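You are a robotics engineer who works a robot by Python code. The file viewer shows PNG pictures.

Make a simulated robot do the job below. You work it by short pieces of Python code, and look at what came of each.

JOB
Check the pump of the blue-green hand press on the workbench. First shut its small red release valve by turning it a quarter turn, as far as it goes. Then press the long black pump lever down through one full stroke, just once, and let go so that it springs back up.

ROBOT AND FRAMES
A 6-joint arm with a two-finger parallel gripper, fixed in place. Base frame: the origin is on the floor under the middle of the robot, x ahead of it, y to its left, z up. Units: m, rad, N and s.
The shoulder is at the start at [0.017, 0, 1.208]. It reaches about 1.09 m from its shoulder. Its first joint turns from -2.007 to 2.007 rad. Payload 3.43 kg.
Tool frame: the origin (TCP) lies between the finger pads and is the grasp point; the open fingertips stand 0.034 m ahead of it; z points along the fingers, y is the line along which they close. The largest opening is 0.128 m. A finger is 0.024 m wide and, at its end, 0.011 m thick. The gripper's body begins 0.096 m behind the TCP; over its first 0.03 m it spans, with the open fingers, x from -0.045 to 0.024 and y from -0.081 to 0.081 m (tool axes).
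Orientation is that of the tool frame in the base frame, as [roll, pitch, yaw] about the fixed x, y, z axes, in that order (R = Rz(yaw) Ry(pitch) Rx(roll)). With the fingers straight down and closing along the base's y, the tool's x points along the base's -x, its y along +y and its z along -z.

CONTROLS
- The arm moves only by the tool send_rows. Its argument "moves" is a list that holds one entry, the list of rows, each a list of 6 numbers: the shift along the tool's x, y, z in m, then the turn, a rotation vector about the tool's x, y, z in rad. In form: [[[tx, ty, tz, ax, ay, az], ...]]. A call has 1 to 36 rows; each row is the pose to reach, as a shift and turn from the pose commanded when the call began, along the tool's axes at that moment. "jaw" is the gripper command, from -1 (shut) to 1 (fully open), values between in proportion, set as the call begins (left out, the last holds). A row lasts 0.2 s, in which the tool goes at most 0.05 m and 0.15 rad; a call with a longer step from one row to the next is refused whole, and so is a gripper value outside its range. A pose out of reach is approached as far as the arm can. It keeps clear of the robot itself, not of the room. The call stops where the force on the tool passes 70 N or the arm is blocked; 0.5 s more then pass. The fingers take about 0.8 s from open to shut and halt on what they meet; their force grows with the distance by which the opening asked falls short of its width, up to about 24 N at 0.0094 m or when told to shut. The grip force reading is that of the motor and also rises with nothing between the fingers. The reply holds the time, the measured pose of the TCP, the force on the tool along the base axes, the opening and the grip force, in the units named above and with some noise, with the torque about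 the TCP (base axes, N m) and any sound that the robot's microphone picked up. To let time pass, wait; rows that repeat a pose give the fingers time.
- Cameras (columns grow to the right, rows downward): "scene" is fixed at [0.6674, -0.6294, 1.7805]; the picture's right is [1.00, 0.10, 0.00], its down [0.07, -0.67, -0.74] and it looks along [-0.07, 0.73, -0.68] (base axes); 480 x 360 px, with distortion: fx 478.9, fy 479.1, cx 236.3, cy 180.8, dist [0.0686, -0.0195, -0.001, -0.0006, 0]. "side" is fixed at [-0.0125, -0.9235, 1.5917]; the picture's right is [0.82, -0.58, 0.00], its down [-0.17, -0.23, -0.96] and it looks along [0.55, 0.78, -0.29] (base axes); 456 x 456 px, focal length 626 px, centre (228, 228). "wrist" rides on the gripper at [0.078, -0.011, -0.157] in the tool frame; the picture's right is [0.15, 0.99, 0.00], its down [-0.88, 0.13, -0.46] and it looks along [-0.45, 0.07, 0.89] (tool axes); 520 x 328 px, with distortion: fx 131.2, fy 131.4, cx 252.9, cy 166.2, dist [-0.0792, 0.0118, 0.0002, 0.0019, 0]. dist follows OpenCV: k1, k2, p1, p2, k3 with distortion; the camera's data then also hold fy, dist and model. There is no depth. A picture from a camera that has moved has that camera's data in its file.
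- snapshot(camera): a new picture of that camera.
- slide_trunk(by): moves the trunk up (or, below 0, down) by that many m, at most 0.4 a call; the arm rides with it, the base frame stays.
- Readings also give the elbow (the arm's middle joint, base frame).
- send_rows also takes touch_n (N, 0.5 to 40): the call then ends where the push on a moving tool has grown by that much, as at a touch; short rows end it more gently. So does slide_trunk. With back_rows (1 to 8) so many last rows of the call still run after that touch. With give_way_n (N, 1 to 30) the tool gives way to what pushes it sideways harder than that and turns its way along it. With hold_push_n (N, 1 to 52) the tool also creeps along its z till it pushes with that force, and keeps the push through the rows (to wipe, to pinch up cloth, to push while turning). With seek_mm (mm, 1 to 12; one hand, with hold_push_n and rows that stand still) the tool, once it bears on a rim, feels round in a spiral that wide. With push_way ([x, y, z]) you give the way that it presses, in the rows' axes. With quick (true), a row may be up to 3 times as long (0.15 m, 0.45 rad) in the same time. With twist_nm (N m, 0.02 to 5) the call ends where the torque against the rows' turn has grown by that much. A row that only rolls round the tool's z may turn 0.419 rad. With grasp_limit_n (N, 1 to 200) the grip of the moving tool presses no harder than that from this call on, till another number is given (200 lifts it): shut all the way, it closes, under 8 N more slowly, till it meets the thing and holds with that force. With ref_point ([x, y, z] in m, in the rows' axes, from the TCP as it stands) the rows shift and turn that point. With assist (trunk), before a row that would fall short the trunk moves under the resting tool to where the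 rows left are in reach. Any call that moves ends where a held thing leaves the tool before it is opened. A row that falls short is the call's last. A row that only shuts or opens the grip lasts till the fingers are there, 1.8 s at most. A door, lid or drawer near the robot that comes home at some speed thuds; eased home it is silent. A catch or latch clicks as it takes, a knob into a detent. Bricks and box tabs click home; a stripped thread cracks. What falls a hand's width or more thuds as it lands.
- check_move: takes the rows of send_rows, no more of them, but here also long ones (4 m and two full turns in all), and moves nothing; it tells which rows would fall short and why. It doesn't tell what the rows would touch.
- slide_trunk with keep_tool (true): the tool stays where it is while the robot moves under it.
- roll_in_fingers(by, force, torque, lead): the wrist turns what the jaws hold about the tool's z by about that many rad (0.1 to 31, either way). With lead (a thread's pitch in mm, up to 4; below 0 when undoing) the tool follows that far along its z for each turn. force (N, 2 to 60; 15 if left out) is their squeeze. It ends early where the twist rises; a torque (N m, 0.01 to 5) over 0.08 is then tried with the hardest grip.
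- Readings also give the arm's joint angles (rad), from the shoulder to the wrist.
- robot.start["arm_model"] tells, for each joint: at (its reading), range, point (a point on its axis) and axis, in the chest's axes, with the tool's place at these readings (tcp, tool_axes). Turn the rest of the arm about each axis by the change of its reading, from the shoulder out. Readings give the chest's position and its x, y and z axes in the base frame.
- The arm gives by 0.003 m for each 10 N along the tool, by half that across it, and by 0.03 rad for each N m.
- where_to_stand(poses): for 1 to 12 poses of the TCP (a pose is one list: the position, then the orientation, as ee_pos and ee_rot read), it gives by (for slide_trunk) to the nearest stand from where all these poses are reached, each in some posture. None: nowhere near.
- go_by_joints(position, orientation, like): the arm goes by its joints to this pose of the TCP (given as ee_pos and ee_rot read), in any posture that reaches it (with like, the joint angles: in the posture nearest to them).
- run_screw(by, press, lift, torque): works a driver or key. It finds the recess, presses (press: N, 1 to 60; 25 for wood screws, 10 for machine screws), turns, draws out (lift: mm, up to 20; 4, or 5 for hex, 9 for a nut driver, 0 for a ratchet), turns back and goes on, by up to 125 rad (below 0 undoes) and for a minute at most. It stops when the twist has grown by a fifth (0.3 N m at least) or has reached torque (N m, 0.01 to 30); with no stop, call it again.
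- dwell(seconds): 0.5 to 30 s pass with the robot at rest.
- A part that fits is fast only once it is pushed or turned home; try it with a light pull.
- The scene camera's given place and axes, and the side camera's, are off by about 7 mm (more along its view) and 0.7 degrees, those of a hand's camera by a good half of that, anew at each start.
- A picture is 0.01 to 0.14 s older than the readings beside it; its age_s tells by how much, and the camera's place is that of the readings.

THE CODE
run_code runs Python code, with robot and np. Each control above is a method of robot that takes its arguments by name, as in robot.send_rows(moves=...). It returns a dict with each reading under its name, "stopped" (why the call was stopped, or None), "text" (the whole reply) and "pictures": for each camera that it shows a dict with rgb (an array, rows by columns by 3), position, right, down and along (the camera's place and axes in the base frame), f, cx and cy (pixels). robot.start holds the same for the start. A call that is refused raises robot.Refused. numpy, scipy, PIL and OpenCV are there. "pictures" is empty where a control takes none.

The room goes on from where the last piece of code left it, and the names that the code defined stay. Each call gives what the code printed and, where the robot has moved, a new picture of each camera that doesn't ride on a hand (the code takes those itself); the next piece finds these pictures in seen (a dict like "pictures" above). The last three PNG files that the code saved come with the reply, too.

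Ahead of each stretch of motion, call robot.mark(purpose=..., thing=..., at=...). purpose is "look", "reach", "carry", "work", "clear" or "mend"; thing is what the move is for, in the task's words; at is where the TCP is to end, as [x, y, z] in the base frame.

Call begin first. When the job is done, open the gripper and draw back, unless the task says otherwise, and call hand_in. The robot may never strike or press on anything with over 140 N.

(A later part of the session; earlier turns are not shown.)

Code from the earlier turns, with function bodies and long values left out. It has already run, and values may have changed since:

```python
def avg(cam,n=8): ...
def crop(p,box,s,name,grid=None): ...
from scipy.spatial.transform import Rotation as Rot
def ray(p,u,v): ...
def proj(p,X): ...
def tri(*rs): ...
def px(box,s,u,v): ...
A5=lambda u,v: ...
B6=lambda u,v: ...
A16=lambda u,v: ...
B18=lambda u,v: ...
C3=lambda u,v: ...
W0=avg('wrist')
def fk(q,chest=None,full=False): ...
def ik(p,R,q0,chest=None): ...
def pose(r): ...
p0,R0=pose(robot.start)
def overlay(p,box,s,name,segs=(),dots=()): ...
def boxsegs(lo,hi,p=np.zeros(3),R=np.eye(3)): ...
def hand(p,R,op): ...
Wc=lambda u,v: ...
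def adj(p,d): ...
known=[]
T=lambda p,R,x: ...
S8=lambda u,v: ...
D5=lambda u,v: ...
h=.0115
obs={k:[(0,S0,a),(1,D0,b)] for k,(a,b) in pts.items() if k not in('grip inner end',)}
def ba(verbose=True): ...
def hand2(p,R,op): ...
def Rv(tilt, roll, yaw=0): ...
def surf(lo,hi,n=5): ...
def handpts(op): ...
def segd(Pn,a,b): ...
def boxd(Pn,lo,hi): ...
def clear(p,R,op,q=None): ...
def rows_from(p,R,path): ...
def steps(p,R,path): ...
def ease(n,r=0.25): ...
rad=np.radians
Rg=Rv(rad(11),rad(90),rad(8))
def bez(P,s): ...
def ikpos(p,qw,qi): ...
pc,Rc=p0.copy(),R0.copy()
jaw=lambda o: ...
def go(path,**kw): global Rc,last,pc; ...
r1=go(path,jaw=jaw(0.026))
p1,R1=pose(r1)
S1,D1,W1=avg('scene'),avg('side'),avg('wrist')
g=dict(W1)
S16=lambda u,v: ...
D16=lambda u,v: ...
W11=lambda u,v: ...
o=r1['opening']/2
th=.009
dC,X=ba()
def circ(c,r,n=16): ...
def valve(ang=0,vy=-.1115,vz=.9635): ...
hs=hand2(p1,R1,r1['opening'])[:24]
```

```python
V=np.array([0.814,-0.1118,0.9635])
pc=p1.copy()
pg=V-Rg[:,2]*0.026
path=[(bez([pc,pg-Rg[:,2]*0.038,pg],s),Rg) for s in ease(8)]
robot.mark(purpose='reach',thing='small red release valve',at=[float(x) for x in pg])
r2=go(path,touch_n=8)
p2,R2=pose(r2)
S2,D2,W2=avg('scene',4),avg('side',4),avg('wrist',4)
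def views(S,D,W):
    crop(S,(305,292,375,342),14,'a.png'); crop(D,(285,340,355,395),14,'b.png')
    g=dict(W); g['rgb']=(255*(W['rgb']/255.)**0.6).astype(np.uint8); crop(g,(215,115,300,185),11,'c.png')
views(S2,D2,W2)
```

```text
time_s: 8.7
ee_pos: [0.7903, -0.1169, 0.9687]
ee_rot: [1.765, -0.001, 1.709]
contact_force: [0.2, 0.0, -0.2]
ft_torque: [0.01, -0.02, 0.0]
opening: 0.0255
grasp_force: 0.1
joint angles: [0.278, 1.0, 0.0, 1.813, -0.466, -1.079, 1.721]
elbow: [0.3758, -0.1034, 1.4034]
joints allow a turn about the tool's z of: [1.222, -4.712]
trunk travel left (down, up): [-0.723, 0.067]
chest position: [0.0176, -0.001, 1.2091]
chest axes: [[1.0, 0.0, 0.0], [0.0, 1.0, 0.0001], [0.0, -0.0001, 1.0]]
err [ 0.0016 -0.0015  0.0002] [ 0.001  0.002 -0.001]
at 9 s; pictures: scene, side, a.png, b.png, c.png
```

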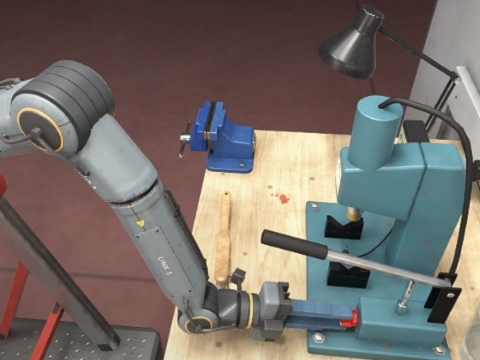

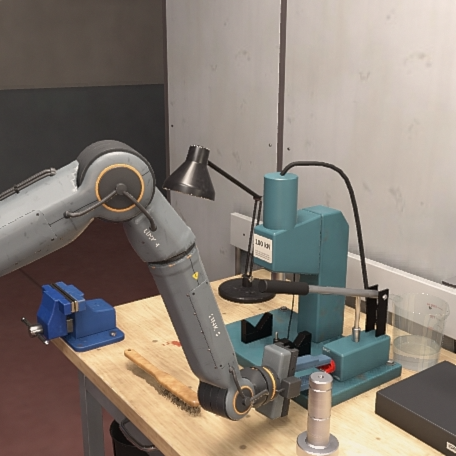

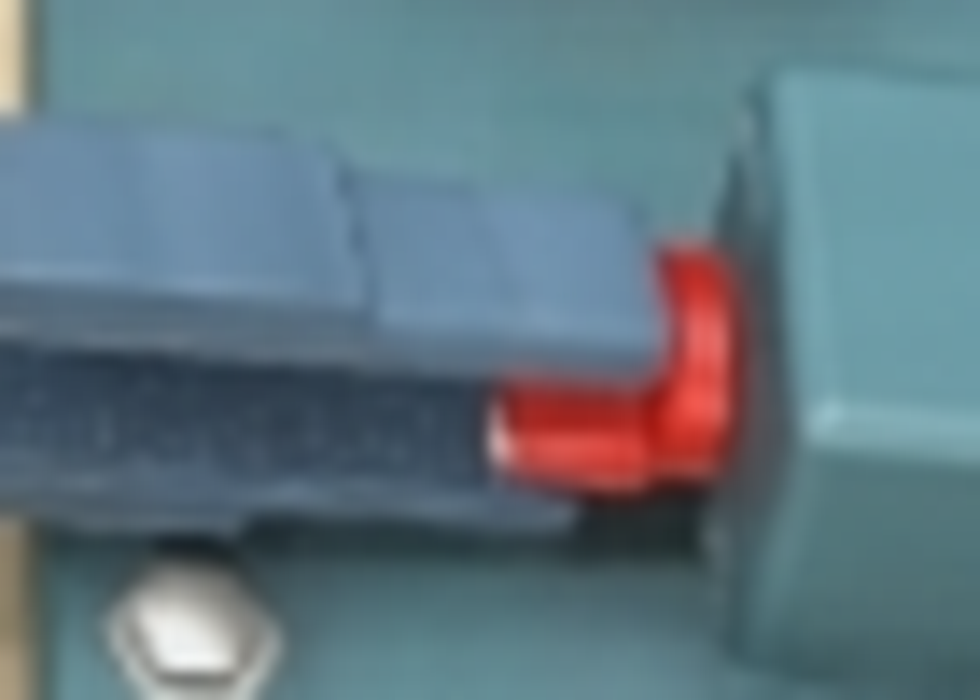

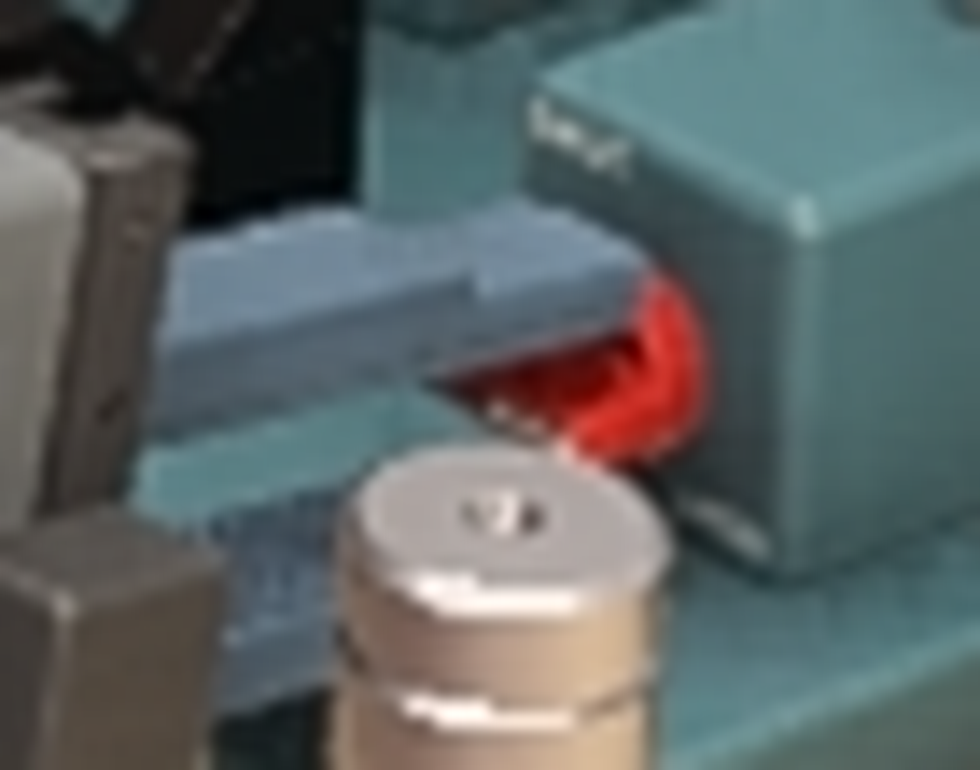

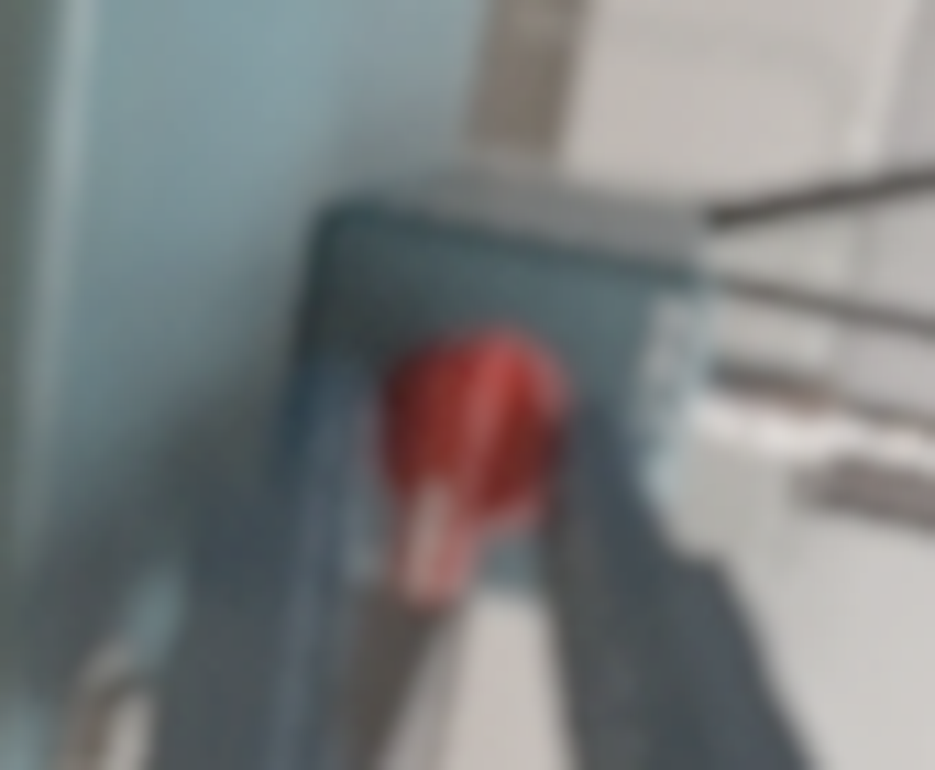

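```python
robot.mark(purpose='reach',thing='small red release valve',at=[float(x) for x in pg])
r3=go([(pc,Rc)],jaw=-1)
S3,D3,W3=avg('scene',4),avg('side',4),avg('wrist',4)
views(S3,D3,W3)
```

```text
time_s: 10.0
ee_pos: [0.7895, -0.1166, 0.9683]
ee_rot: [1.759, -0.001, 1.709]
contact_force: [0.2, -0.3, 0.0]
mean force: [-0.48, -0.04, -0.03]
ft_torque: [0.07, -0.14, -0.03]
opening: 0.013
grasp_force: 24.1
joint angles: [0.278, 1.002, 0.0, 1.813, -0.464, -1.086, 1.719]
elbow: [0.38, -0.1044, 1.4001]
joints allow a turn about the tool's z of: [1.222, -4.712]
trunk travel left (down, up): [-0.723, 0.067]
chest position: [0.018, -0.001, 1.209]
chest axes: [[1.0, 0.0, -0.0003], [0.0, 1.0, 0.0001], [0.0003, -0.0001, 1.0]]
err [ 0.0008 -0.0012 -0.0002] [ 0.002 -0.004 -0.001]
at 10 s; pictures: scene, side, a.png, b.png, c.png
```

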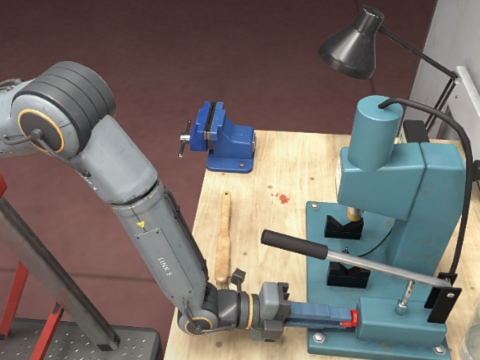

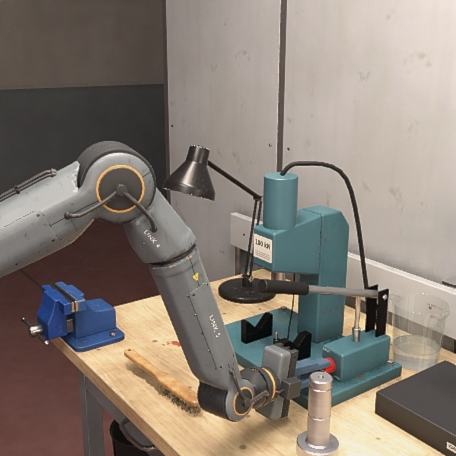

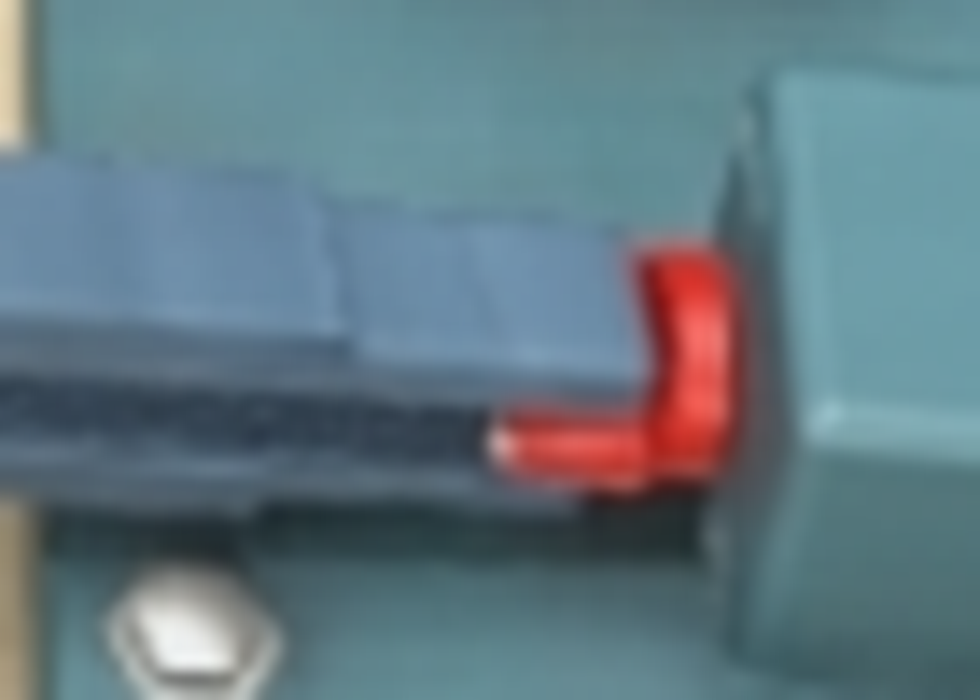

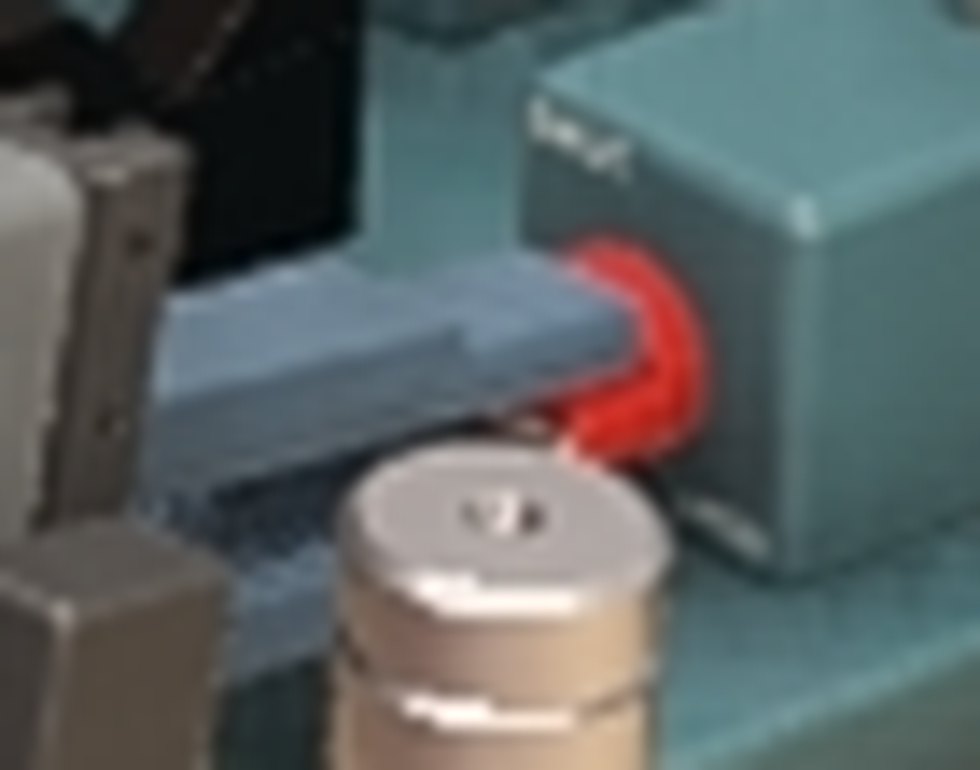

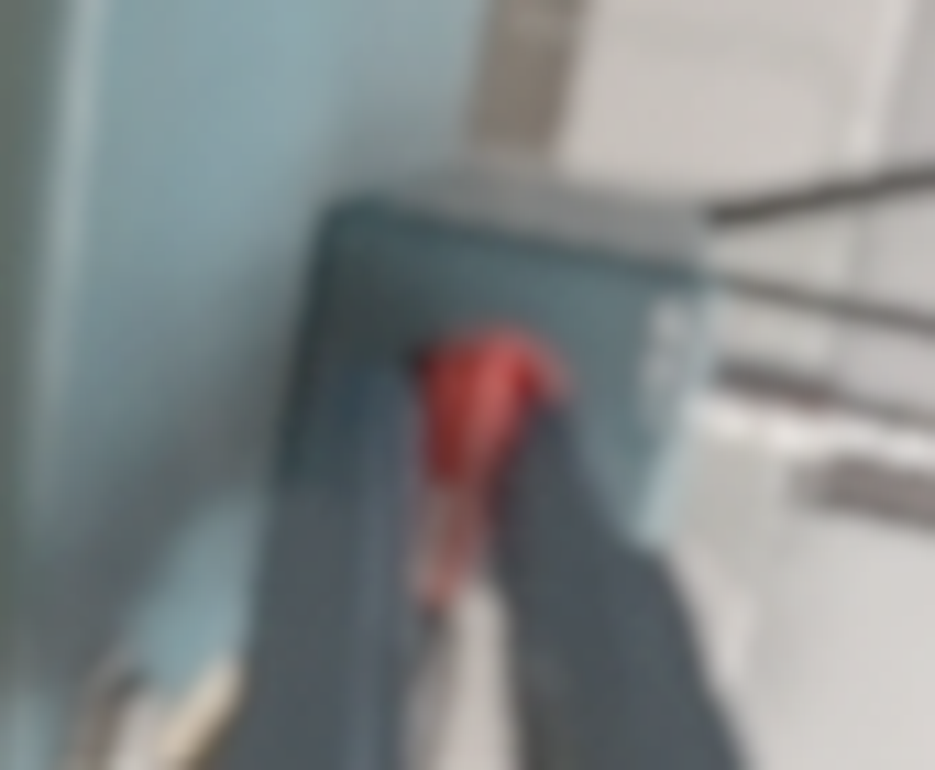

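```python
Vc=np.array([0.814,-0.1108,0.9635]); ref=Rg.T@(Vc-pc)
def vpose(deg):
    s=deg/90
    R=Rv(rad(11+8*np.sin(min(s,1)*np.pi/2)),rad(90-deg),rad(8-11*s)); return Vc-R@ref,R
degs=list(82*ease(16,0.2)[:-2])
degs+=list(np.arange(degs[-1]+3,99,2.5))
path=[vpose(d) for d in degs]
print(np.round(degs,1),steps(pc,Rc,path)); print([min(clear(p,R,.013).values()) for p,R in path],clear(*path[-1],.013))
robot.mark(purpose='work',thing='small red release valve',at=[float(x) for x in path[-1][0]])
r4=go(path,twist_nm=0.5)
p4,R4=pose(r4); print('closing axis',R4[:,1].round(3),np.degrees(np.arctan2(R4[1,1],R4[2,1])))
S4,D4,W4=avg('scene',4),avg('side',4),avg('wrist',4)
views(S4,D4,W4)
```

```text
[ 1.5  5.5 11.1 17.1 23.1 29.  35.  41.  47.  53.  58.9 64.9 70.9 76.5
 79.5 82.  84.5 87.  89.5 92.  94.5 97. ] (np.float64(0.0005820424303636262), 0.10324273934732915)
[0.017, 0.016, 0.015, 0.014, 0.014, 0.014, 0.013, 0.014, 0.014, 0.015, 0.016, 0.017, 0.018, 0.019, 0.02, 0.02, 0.021, 0.022, 0.022, 0.022, 0.021, 0.021] {'lever': 0.09, 'shaft': 0.11, 'brush': 0.063, 'bench': 0.026, 'plate': 0.021}
time_s: 14.7
ee_pos: [0.7888, -0.1098, 0.9744]
ee_rot: [-3.123, 1.242, 3.137]
contact_force: [-1.7, 1.2, -2.6]
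ft_torque: [0.31, 0.01, 0.28]
opening: 0.0101
grasp_force: 24.0
joint angles: [0.192, 0.909, 0.0, 1.869, -0.209, -0.885, 0.072]
elbow: [0.3675, -0.0708, 1.4311]
joints allow a turn about the tool's z of: [2.967, -2.967]
trunk travel left (down, up): [-0.723, 0.067]
chest position: [0.0178, -0.0009, 1.209]
chest axes: [[1.0, -0.0004, -0.0001], [0.0004, 1.0, 0.0], [0.0001, 0.0, 1.0]]
heard: click
stopped in row 22: the torque grew by the amount asked; the commanded pose is now the measured one
err [-0.0009 -0.0007  0.0015] [ 0.11  -0.008  0.005]
closing axis [ 0.022  1.    -0.006] 90.34405037669642
at 15 s; pictures: scene, side, a.png, b.png, c.png
```

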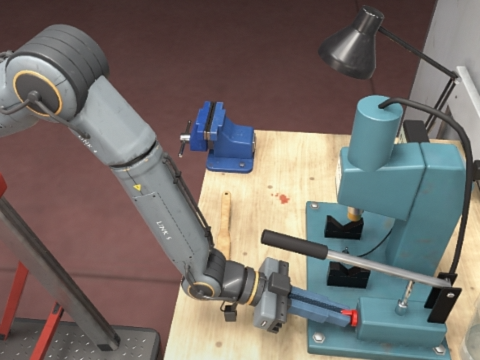

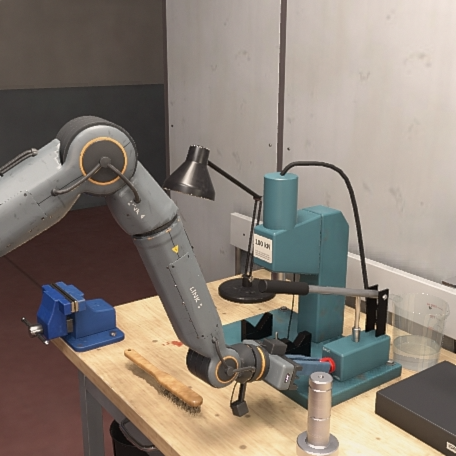

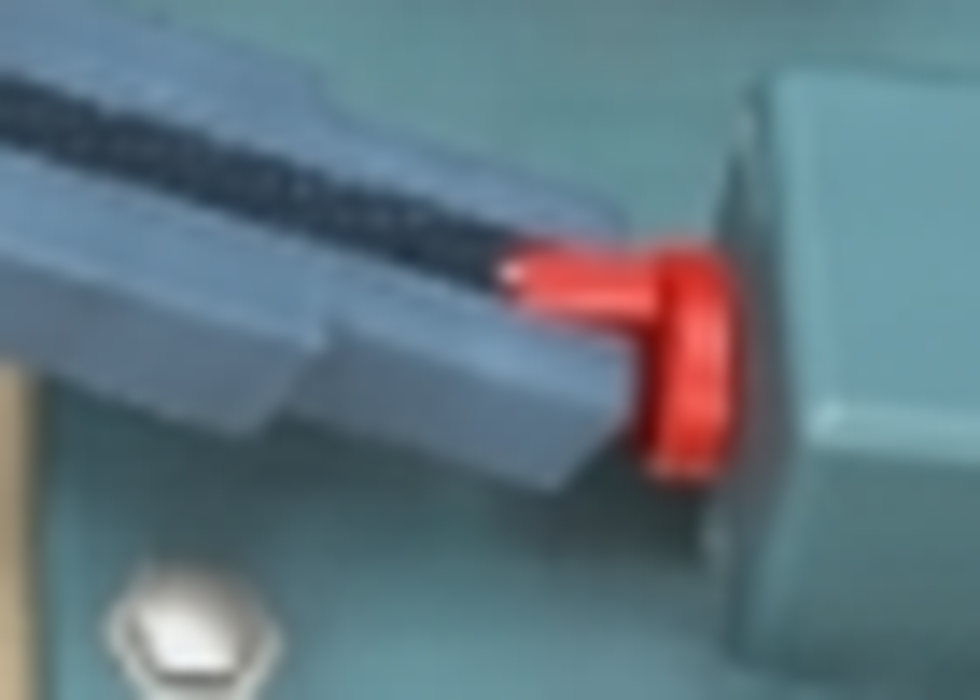

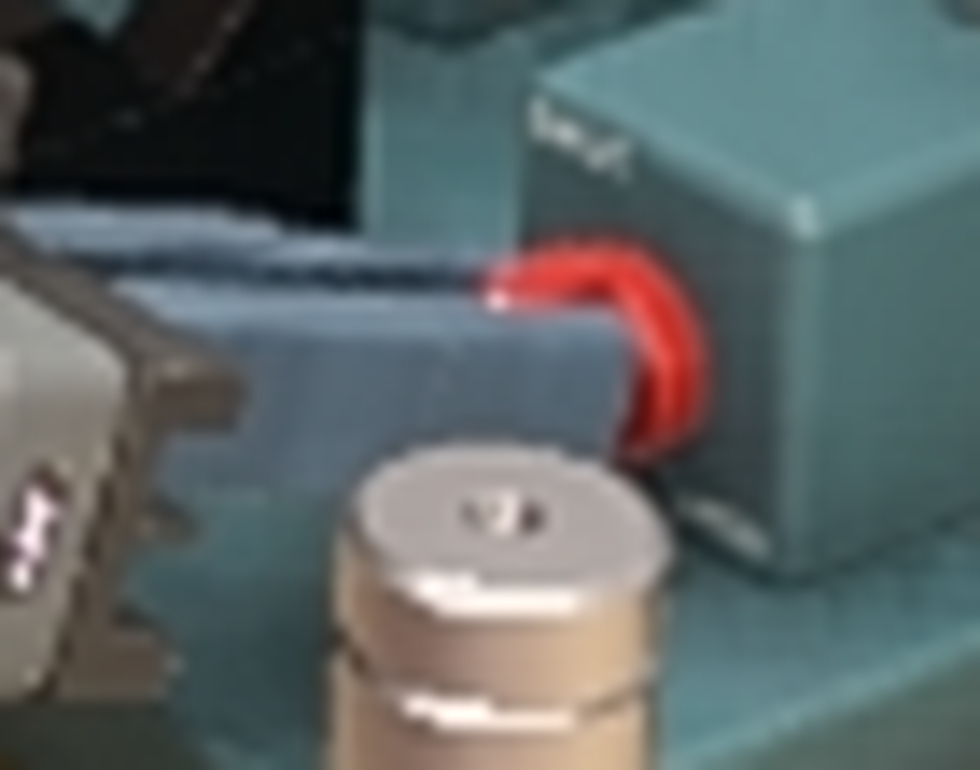

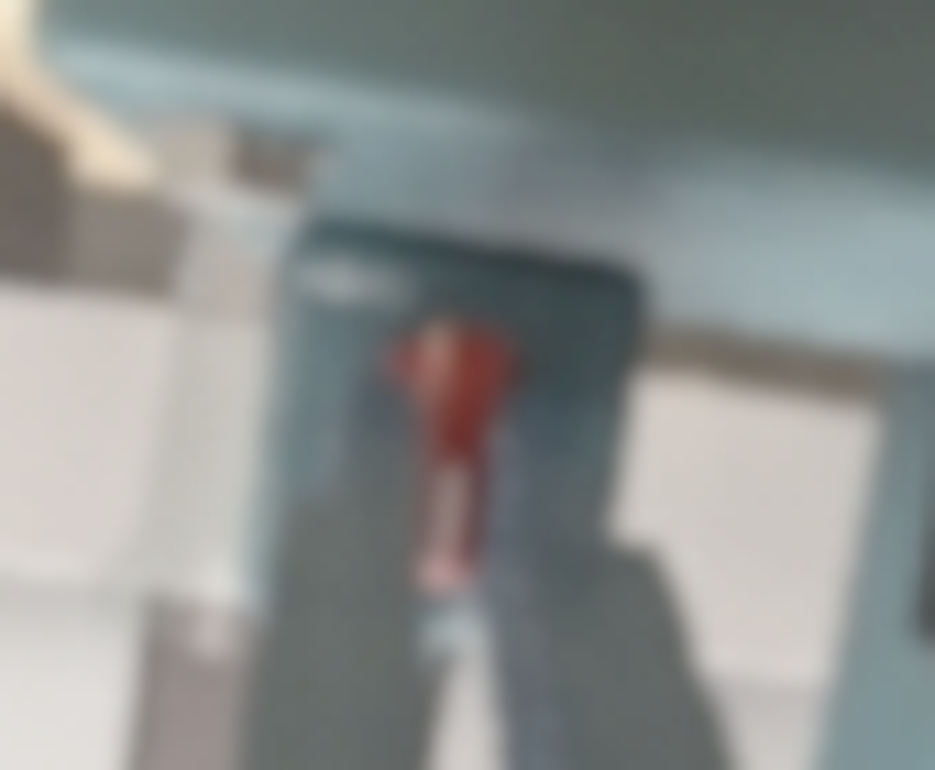

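```python
PV=np.array([0.9686,-0.1115,1.0857]); a0=np.arctan2(X['lever end'][2]-PV[2],PV[0]-X['lever end'][0]); print(np.degrees(a0))
Rd=Rv(rad(90),0)
def lpose(a,r=0.29,up=0):
    c=PV+r*np.array([-np.cos(a),0,np.sin(a)])+0.012*np.array([np.sin(a),0,np.cos(a)])
    return c+[0,0,0.034+0.010*abs(np.tan(a))+up]
pb=pc-Rc[:,2]*0.085
path=[(pc,Rc)]*2+[(pc+(pb-pc)*s,Rc) for s in ease(7,0.4)]
robot.mark(purpose='clear',thing='small red release valve',at=[float(x) for x in pb])
r5=go(path,jaw=jaw(0.026))
p5,R5=pose(r5)
S5,D5,W5=avg('scene',6),avg('side',6),avg('wrist',6)
views(S5,D5,W5)
q5=np.array(r5['joint angles']); off=pc-fk(q5)[0]; Roff=fk(q5)[1].T@Rc
ptop=lpose(a0,up=0.02); qtop,e=ik(ptop-off,Rd@Roff.T,[.16,.6,0,1.1,0,1.3,0]); print(ptop,qtop.round(2),e,off,Rot.from_matrix(Roff).as_rotvec())
ctrl=[pc,pc-Rc[:,2]*0.16,[0.47,-0.105,1.22],[0.62,-0.11,1.31],ptop]
path2=[];q=q5.copy()
for s in ease(22):
    p=bez(ctrl,s); w=bez([0,0.25,0.85,1],s)
    q=ikpos(p-off,q5+(qtop-q5)*w,q); R=fk(q)[1]@Roff; path2.append((p,R)); print(p.round(3),R[:,2].round(2),q.round(2),clear(p,R,.0,q))
print(steps(pc,Rc,path2))
print(robot.check_move(moves=[rows_from(pc,Rc,path2)])['text'])
```

```text
16.316676220322247
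time_s: 18.0
ee_pos: [0.7086, -0.1065, 1.0003]
ee_rot: [-3.097, 1.242, -3.133]
contact_force: [-0.2, 0.1, -0.6]
ft_torque: [0.01, -0.01, 0.0]
opening: 0.0265
grasp_force: 0.1
joint angles: [0.211, 0.777, 0.0, 2.122, -0.195, -1.004, 0.035]
elbow: [0.3328, -0.0661, 1.4805]
joints allow a turn about the tool's z of: [2.967, -2.967]
trunk travel left (down, up): [-0.723, 0.067]
chest position: [0.0177, -0.0009, 1.209]
chest axes: [[1.0, 0.0, -0.0001], [0.0, 1.0, 0.0], [0.0001, 0.0, 1.0]]
err [ 0.0002  0.0014 -0.0015] [-0.008 -0.    -0.011]
[ 0.69365152 -0.1115      1.2356184 ] [ 0.16  0.59  0.    1.2  -0.01  1.35 -0.16] 3.327196296254442e-10 [-0.0007906  -0.00082005  0.00081712] [-1.24612619e-02  7.20765513e-05  3.58222277e-03]
[ 0.704 -0.108  1.004] [ 0.94 -0.02 -0.34] [ 0.21  0.76  0.    2.14 -0.19 -0.99  0.03] {'lever': 0.089, 'shaft': 0.105, 'brush': 0.078, 'bench': 0.059, 'plate': 0.055}
[ 0.69  -0.107  1.009] [ 0.93 -0.03 -0.37] [ 0.21  0.72  0.    2.17 -0.19 -0.95  0.03] {'lever': 0.085, 'shaft': 0.106, 'brush': 0.087, 'bench': 0.071, 'plate': 0.065}
[ 0.67  -0.107  1.019] [ 0.91 -0.04 -0.42] [ 0.21  0.65  0.    2.23 -0.18 -0.87  0.02] {'lever': 0.08, 'shaft': 0.11, 'brush': 0.099, 'bench': 0.091, 'plate': 0.084}
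[ 0.645 -0.107  1.033] [ 0.87 -0.05 -0.48] [ 0.21  0.56  0.    2.29 -0.18 -0.77  0.02] {'lever': 0.079, 'shaft': 0.12, 'brush': 0.12, 'bench': 0.106, 'plate': 0.111}
[ 0.621 -0.106  1.052] [ 0.84 -0.06 -0.55] [ 0.21  0.45  0.    2.34 -0.17 -0.65  0.01] {'lever': 0.083, 'shaft': 0.135, 'brush': 0.129, 'bench': 0.123, 'plate': 0.142}
[ 0.599 -0.106  1.074] [ 0.8  -0.08 -0.6 ] [ 0.21  0.35  0.    2.37 -0.16 -0.51 -0.01] {'lever': 0.091, 'shaft': 0.154, 'brush': 0.135, 'bench': 0.143, 'plate': 0.173}
[ 0.582 -0.106  1.097] [ 0.76 -0.09 -0.65] [ 0.2   0.25  0.    2.38 -0.15 -0.36 -0.02] {'lever': 0.083, 'shaft': 0.158, 'brush': 0.148, 'bench': 0.165, 'plate': 0.202}
[ 0.569 -0.106  1.12 ] [ 0.71 -0.1  -0.69] [ 0.2   0.17  0.    2.38 -0.13 -0.21 -0.03] {'lever': 0.075, 'shaft': 0.161, 'brush': 0.166, 'bench': 0.187, 'plate': 0.228}
[ 0.561 -0.106  1.144] [ 0.67 -0.11 -0.73] [ 0.19  0.1   0.    2.35 -0.12 -0.05 -0.04] {'lever': 0.066, 'shaft': 0.165, 'brush': 0.187, 'bench': 0.21, 'plate': 0.251}
[ 0.557 -0.106  1.167] [ 0.62 -0.12 -0.77] [ 0.19  0.05  0.    2.3  -0.11  0.1  -0.06] {'lever': 0.059, 'shaft': 0.172, 'brush': 0.207, 'bench': 0.232, 'plate': 0.271}
[ 0.558 -0.107  1.188] [ 0.57 -0.12 -0.82] [ 0.18  0.03  0.    2.23 -0.1   0.26 -0.07] {'lever': 0.054, 'shaft': 0.179, 'brush': 0.227, 'bench': 0.253, 'plate': 0.288}
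[ 0.563 -0.107  1.208] [ 0.51 -0.11 -0.85] [ 0.18  0.04  0.    2.14 -0.08  0.42 -0.08] {'lever': 0.05, 'shaft': 0.186, 'brush': 0.245, 'bench': 0.272, 'plate': 0.3}
[ 0.572 -0.108  1.225] [ 0.44 -0.1  -0.89] [ 0.17  0.07  0.    2.04 -0.07  0.57 -0.09] {'lever': 0.047, 'shaft': 0.192, 'brush': 0.262, 'bench': 0.289, 'plate': 0.31}
[ 0.585 -0.108  1.239] [ 0.37 -0.09 -0.92] [ 0.17  0.11  0.    1.92 -0.06  0.71 -0.11] {'lever': 0.044, 'shaft': 0.198, 'brush': 0.276, 'bench': 0.303, 'plate': 0.316}
[ 0.6   -0.109  1.25 ] [ 0.3  -0.08 -0.95] [ 0.17  0.17  0.    1.8  -0.05  0.85 -0.12] {'lever': 0.041, 'shaft': 0.202, 'brush': 0.287, 'bench': 0.314, 'plate': 0.319}
[ 0.618 -0.109  1.257] [ 0.23 -0.06 -0.97] [ 0.16  0.25  0.    1.68 -0.04  0.98 -0.13] {'lever': 0.038, 'shaft': 0.205, 'brush': 0.296, 'bench': 0.321, 'plate': 0.318}
[ 0.637 -0.11   1.26 ] [ 0.16 -0.04 -0.99] [ 0.16  0.33  0.    1.55 -0.03  1.09 -0.14] {'lever': 0.036, 'shaft': 0.207, 'brush': 0.301, 'bench': 0.324, 'plate': 0.314}
[ 0.656 -0.111  1.257] [ 0.1  -0.03 -0.99] [ 0.16  0.41  0.    1.43 -0.02  1.19 -0.14] {'lever': 0.031, 'shaft': 0.207, 'brush': 0.303, 'bench': 0.322, 'plate': 0.306}
[ 0.672 -0.111  1.251] [ 0.06 -0.02 -1.  ] [ 0.16  0.48  0.    1.33 -0.02  1.27 -0.15] {'lever': 0.026, 'shaft': 0.206, 'brush': 0.302, 'bench': 0.316, 'plate': 0.297}
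[ 0.684 -0.111  1.244] [ 0.03 -0.01 -1.  ] [ 0.16  0.54  0.    1.26 -0.02  1.31 -0.15] {'lever': 0.022, 'shaft': 0.204, 'brush': 0.299, 'bench': 0.31, 'plate': 0.287}
[ 0.691 -0.111  1.238] [ 0.01 -0.   -1.  ] [ 0.16  0.57  0.    1.22 -0.01  1.34 -0.16] {'lever': 0.018, 'shaft': 0.202, 'brush': 0.296, 'bench': 0.304, 'plate': 0.28}
[ 0.694 -0.112  1.236] [-0.  0. -1.] [ 0.16  0.59  0.    1.2  -0.01  1.35 -0.16] {'lever': 0.017, 'shaft': 0.202, 'brush': 0.295, 'bench': 0.302, 'plate': 0.277}
(np.float64(0.03099709994641342), 0.07808048161895957)
every row is in reach
at 18 s; pictures: scene, side, a.png, b.png, c.png
```

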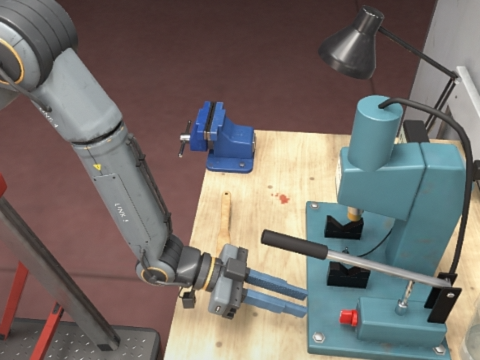

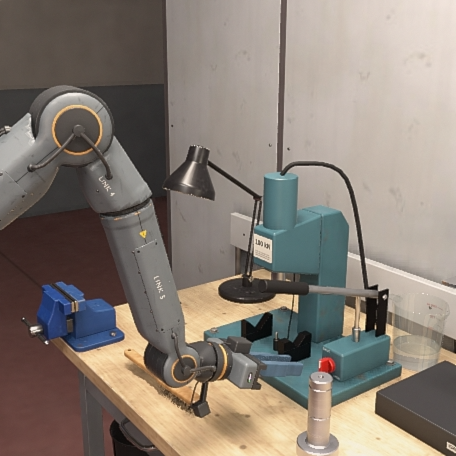

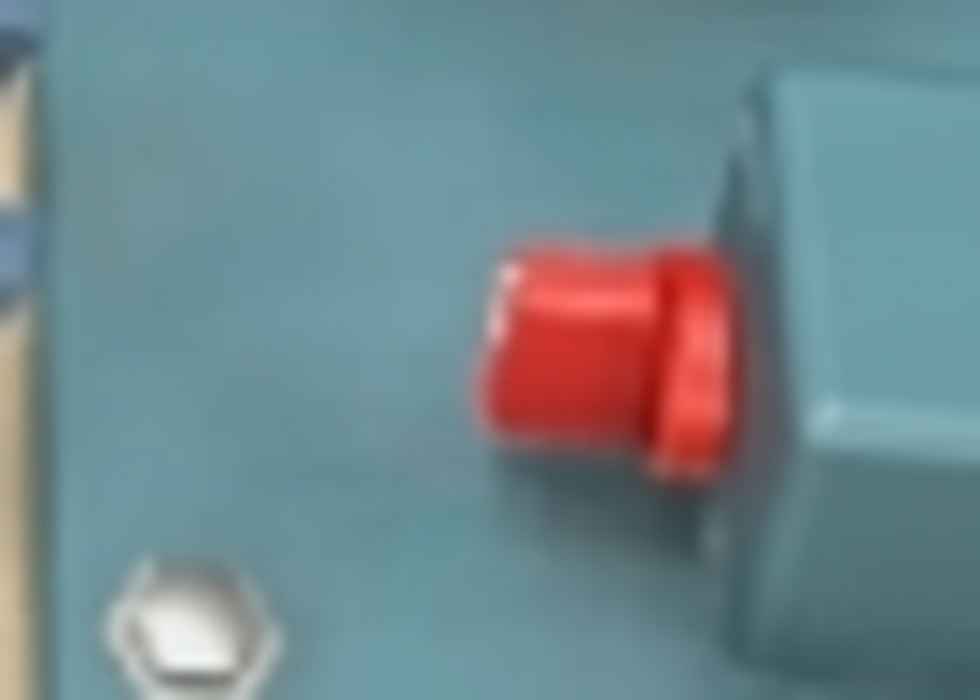

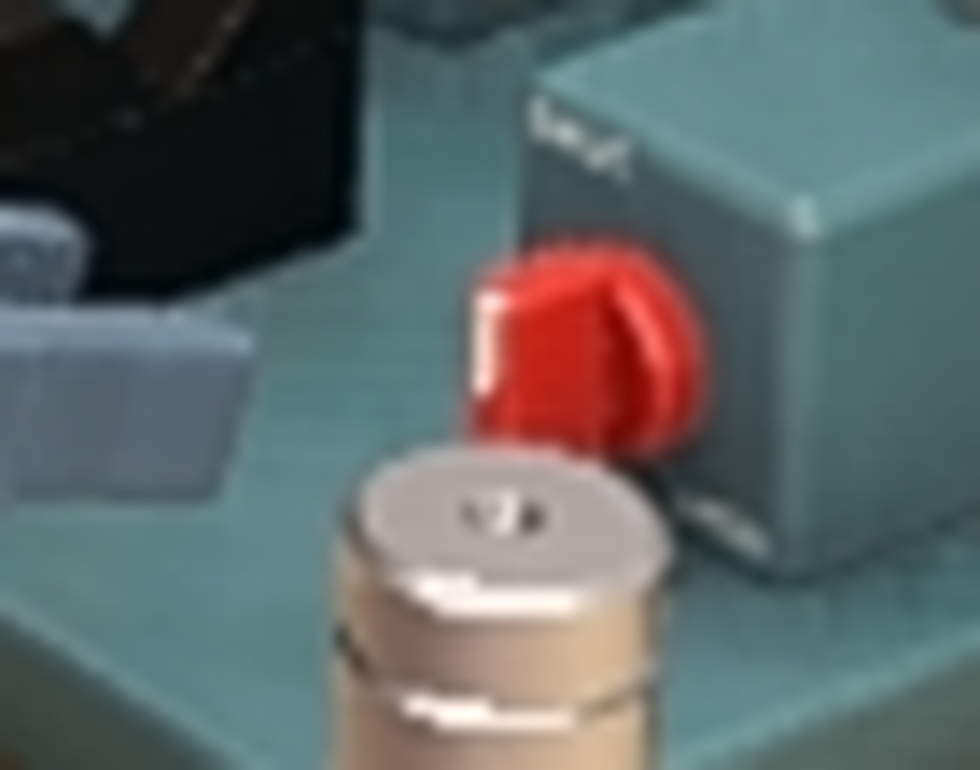

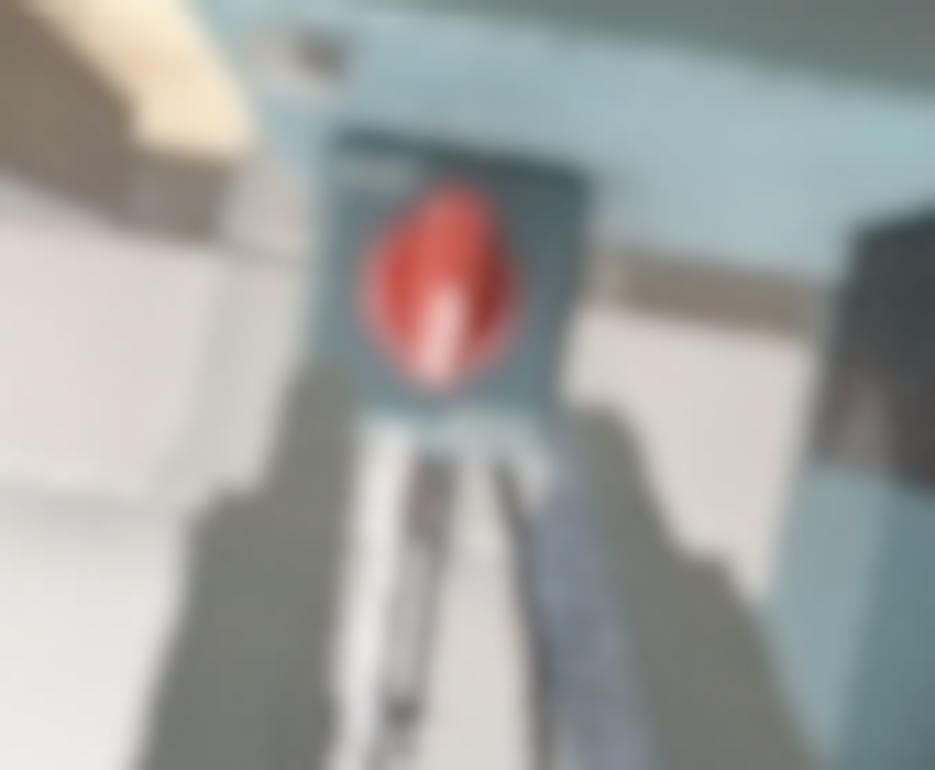

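```python
pc,Rc=p5.copy(),R5.copy()
off=pc-fk(q5)[0]; Roff=fk(q5)[1].T@Rc
ptop=lpose(a0,up=0.018); qtop,e=ik(ptop-off,Rd@Roff.T,[.16,.6,0,1.1,0,1.3,0])
ctrl=[pc,pc-Rc[:,2]*0.16,[0.47,-0.105,1.22],[0.62,-0.11,1.315],ptop]
path2=[];q=q5.copy()
for s in ease(20):
    p=bez(ctrl,s); w=bez([0,0.25,0.85,1],s)
    q=ikpos(p-off,q5+(qtop-q5)*w,q); path2.append((p,fk(q)[1]@Roff))
print(steps(pc,Rc,path2))
robot.mark(purpose='reach',thing='long black pump lever',at=[float(x) for x in ptop])
r6=go(path2,jaw=-1)
p6,R6=pose(r6)
S6,D6,W6=avg('scene',6),avg('side',6),avg('wrist',6)
def leversegs(a):
    d=np.array([-np.cos(a),0,np.sin(a)]); return [(PV,PV+d*.327)]
hs=hand2(p6,R6,0)[:24]
overlay(adj(S6,dC[0]),(240,170,360,275),8,'a.png',leversegs(a0)+hs)
overlay(adj(D6,dC[1]),(230,220,330,310),9,'b.png',leversegs(a0)+hs)
g=dict(W6); g['rgb']=(255*(W6['rgb']/255.)**0.7).astype(np.uint8)
overlay(adj(g,dC[2]),(205,105,315,205),9,'c.png',leversegs(a0)+hs)
```

```text
(np.float64(0.03443946694827239), 0.08597733124679702)
time_s: 22.5
ee_pos: [0.6936, -0.1099, 1.2344]
ee_rot: [-3.137, 0.0, 3.141]
contact_force: [-0.3, -0.2, -0.9]
ft_torque: [0.01, 0.02, -0.01]
opening: 0.0003
grasp_force: 18.2
joint angles: [0.159, 0.585, 0.0, 1.203, -0.005, 1.354, -0.157]
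elbow: [0.2798, -0.041, 1.5371]
joints allow a turn about the tool's z of: [3.142, -2.793]
trunk travel left (down, up): [-0.723, 0.067]
chest position: [0.0177, -0.0009, 1.2091]
chest axes: [[1.0, 0.0, -0.0001], [0.0, 1.0, 0.0], [0.0001, 0.0, 1.0]]
err [-0.0001  0.0016  0.0008] [-0.005  0.    -0.001]
at 22 s; pictures: scene, side, a.png, b.png, c.png
```

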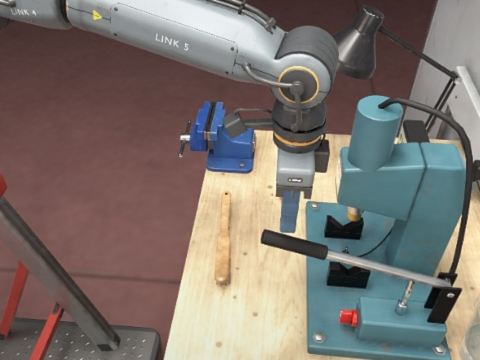

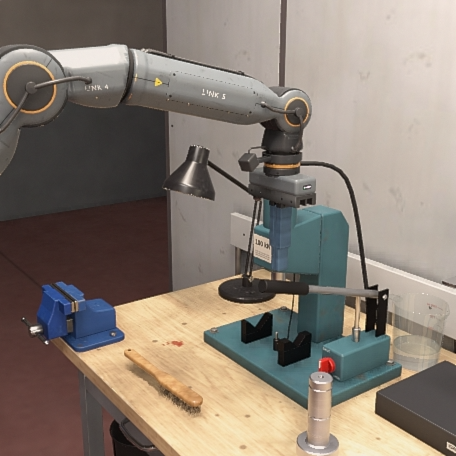

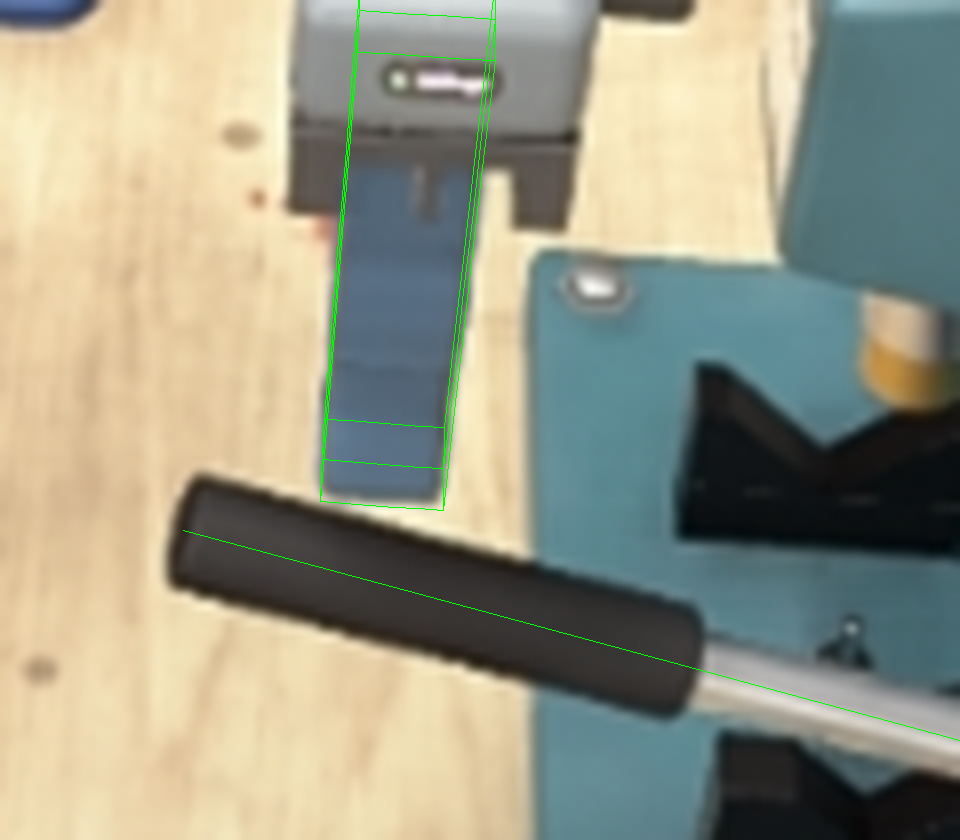

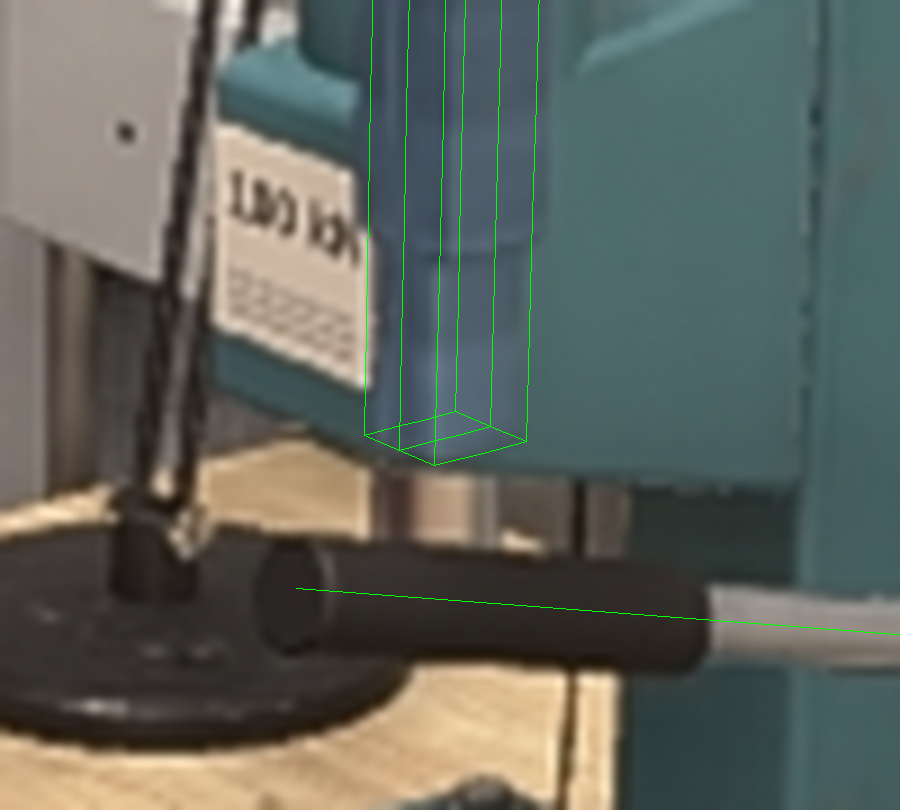

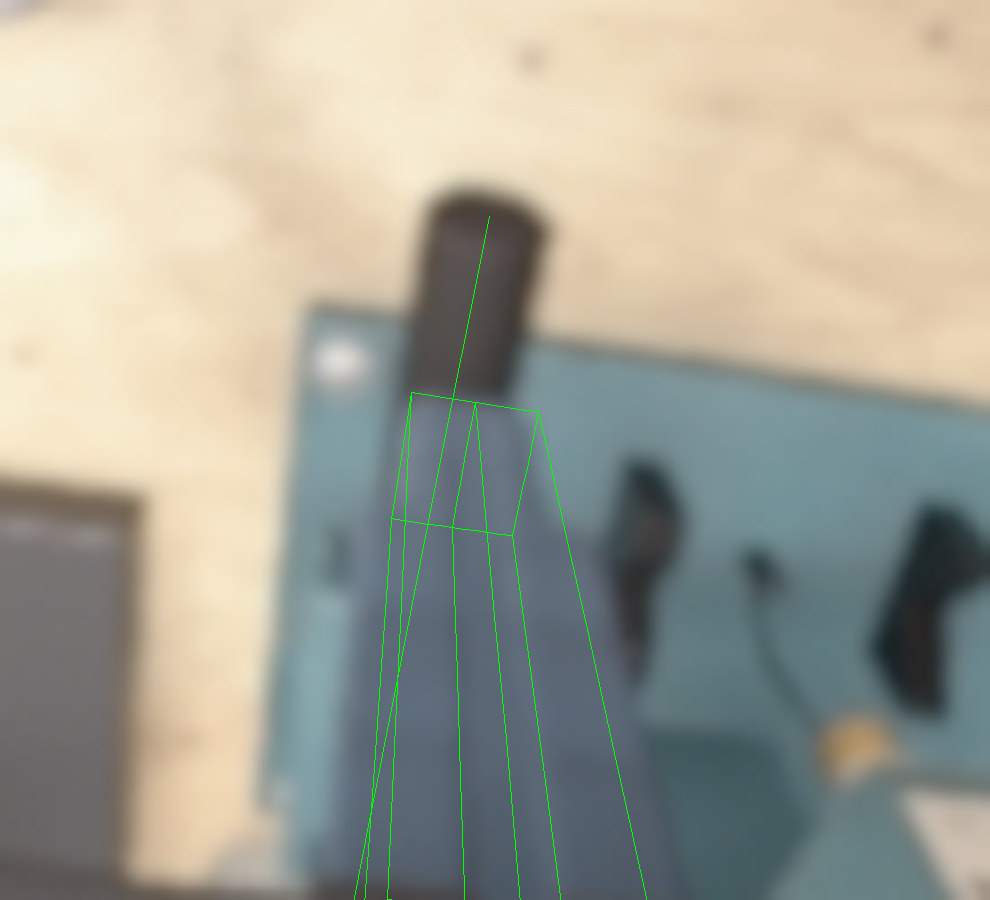

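```python
pc,Rc=p6.copy(),R6.copy()
path=[(lpose(a0,up=0.009),Rd)]+[(lpose(a),Rd) for a in np.linspace(a0,rad(-26),30)]
print(steps(pc,Rc,path),robot.check_move(moves=[rows_from(pc,Rc,path)])['text'])
robot.mark(purpose='work',thing='long black pump lever',at=[float(x) for x in lpose(rad(-16))])
r7=go(path,touch_n=35)
p7,R7=pose(r7)
aa=np.linspace(a0,rad(-30),500); ang=lambda p:aa[np.argmin([abs(lpose(a)[2]-p[2]) for a in aa])]
print('angle',np.degrees(ang(p7)))
S7,D7,W7=avg('scene',3),avg('side',3),avg('wrist',3)
crop(S7,(240,190,480,360),5,'a.png')
overlay(adj(D7,dC[1]),(240,250,420,420),6,'b.png',leversegs(ang(p7)))
crop(W7,(130,80,390,230),4,'c.png')
```

```text
(np.float64(0.009911725592911313), 0.004630734785750713) every row is in reach
time_s: 30.4
ee_pos: [0.6811, -0.1121, 1.0767]
ee_rot: [3.139, 0.002, -3.141]
contact_force: [-3.0, 0.4, 8.1]
ft_torque: [0.02, -0.04, 0.01]
opening: 0.0003
grasp_force: 17.7
joint angles: [0.169, 0.674, 0.0, 1.443, 0.005, 1.023, -0.171]
elbow: [0.3056, -0.0488, 1.511]
joints allow a turn about the tool's z of: [3.142, -2.793]
trunk travel left (down, up): [-0.723, 0.067]
chest position: [0.0173, -0.0009, 1.209]
chest axes: [[1.0, 0.0001, 0.0005], [-0.0001, 1.0, 0.0], [-0.0005, 0.0, 1.0]]
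heard: thud
stopped in row 25: the force on the tool changed by as much as was asked; the commanded pose now lies on the row's line, as far along as the tool got
err [-0.0216 -0.0006  0.0685] [ 0.003 -0.002  0.001]
angle -11.25056393485953
at 30 s; pictures: scene, side, a.png, b.png, c.png
```

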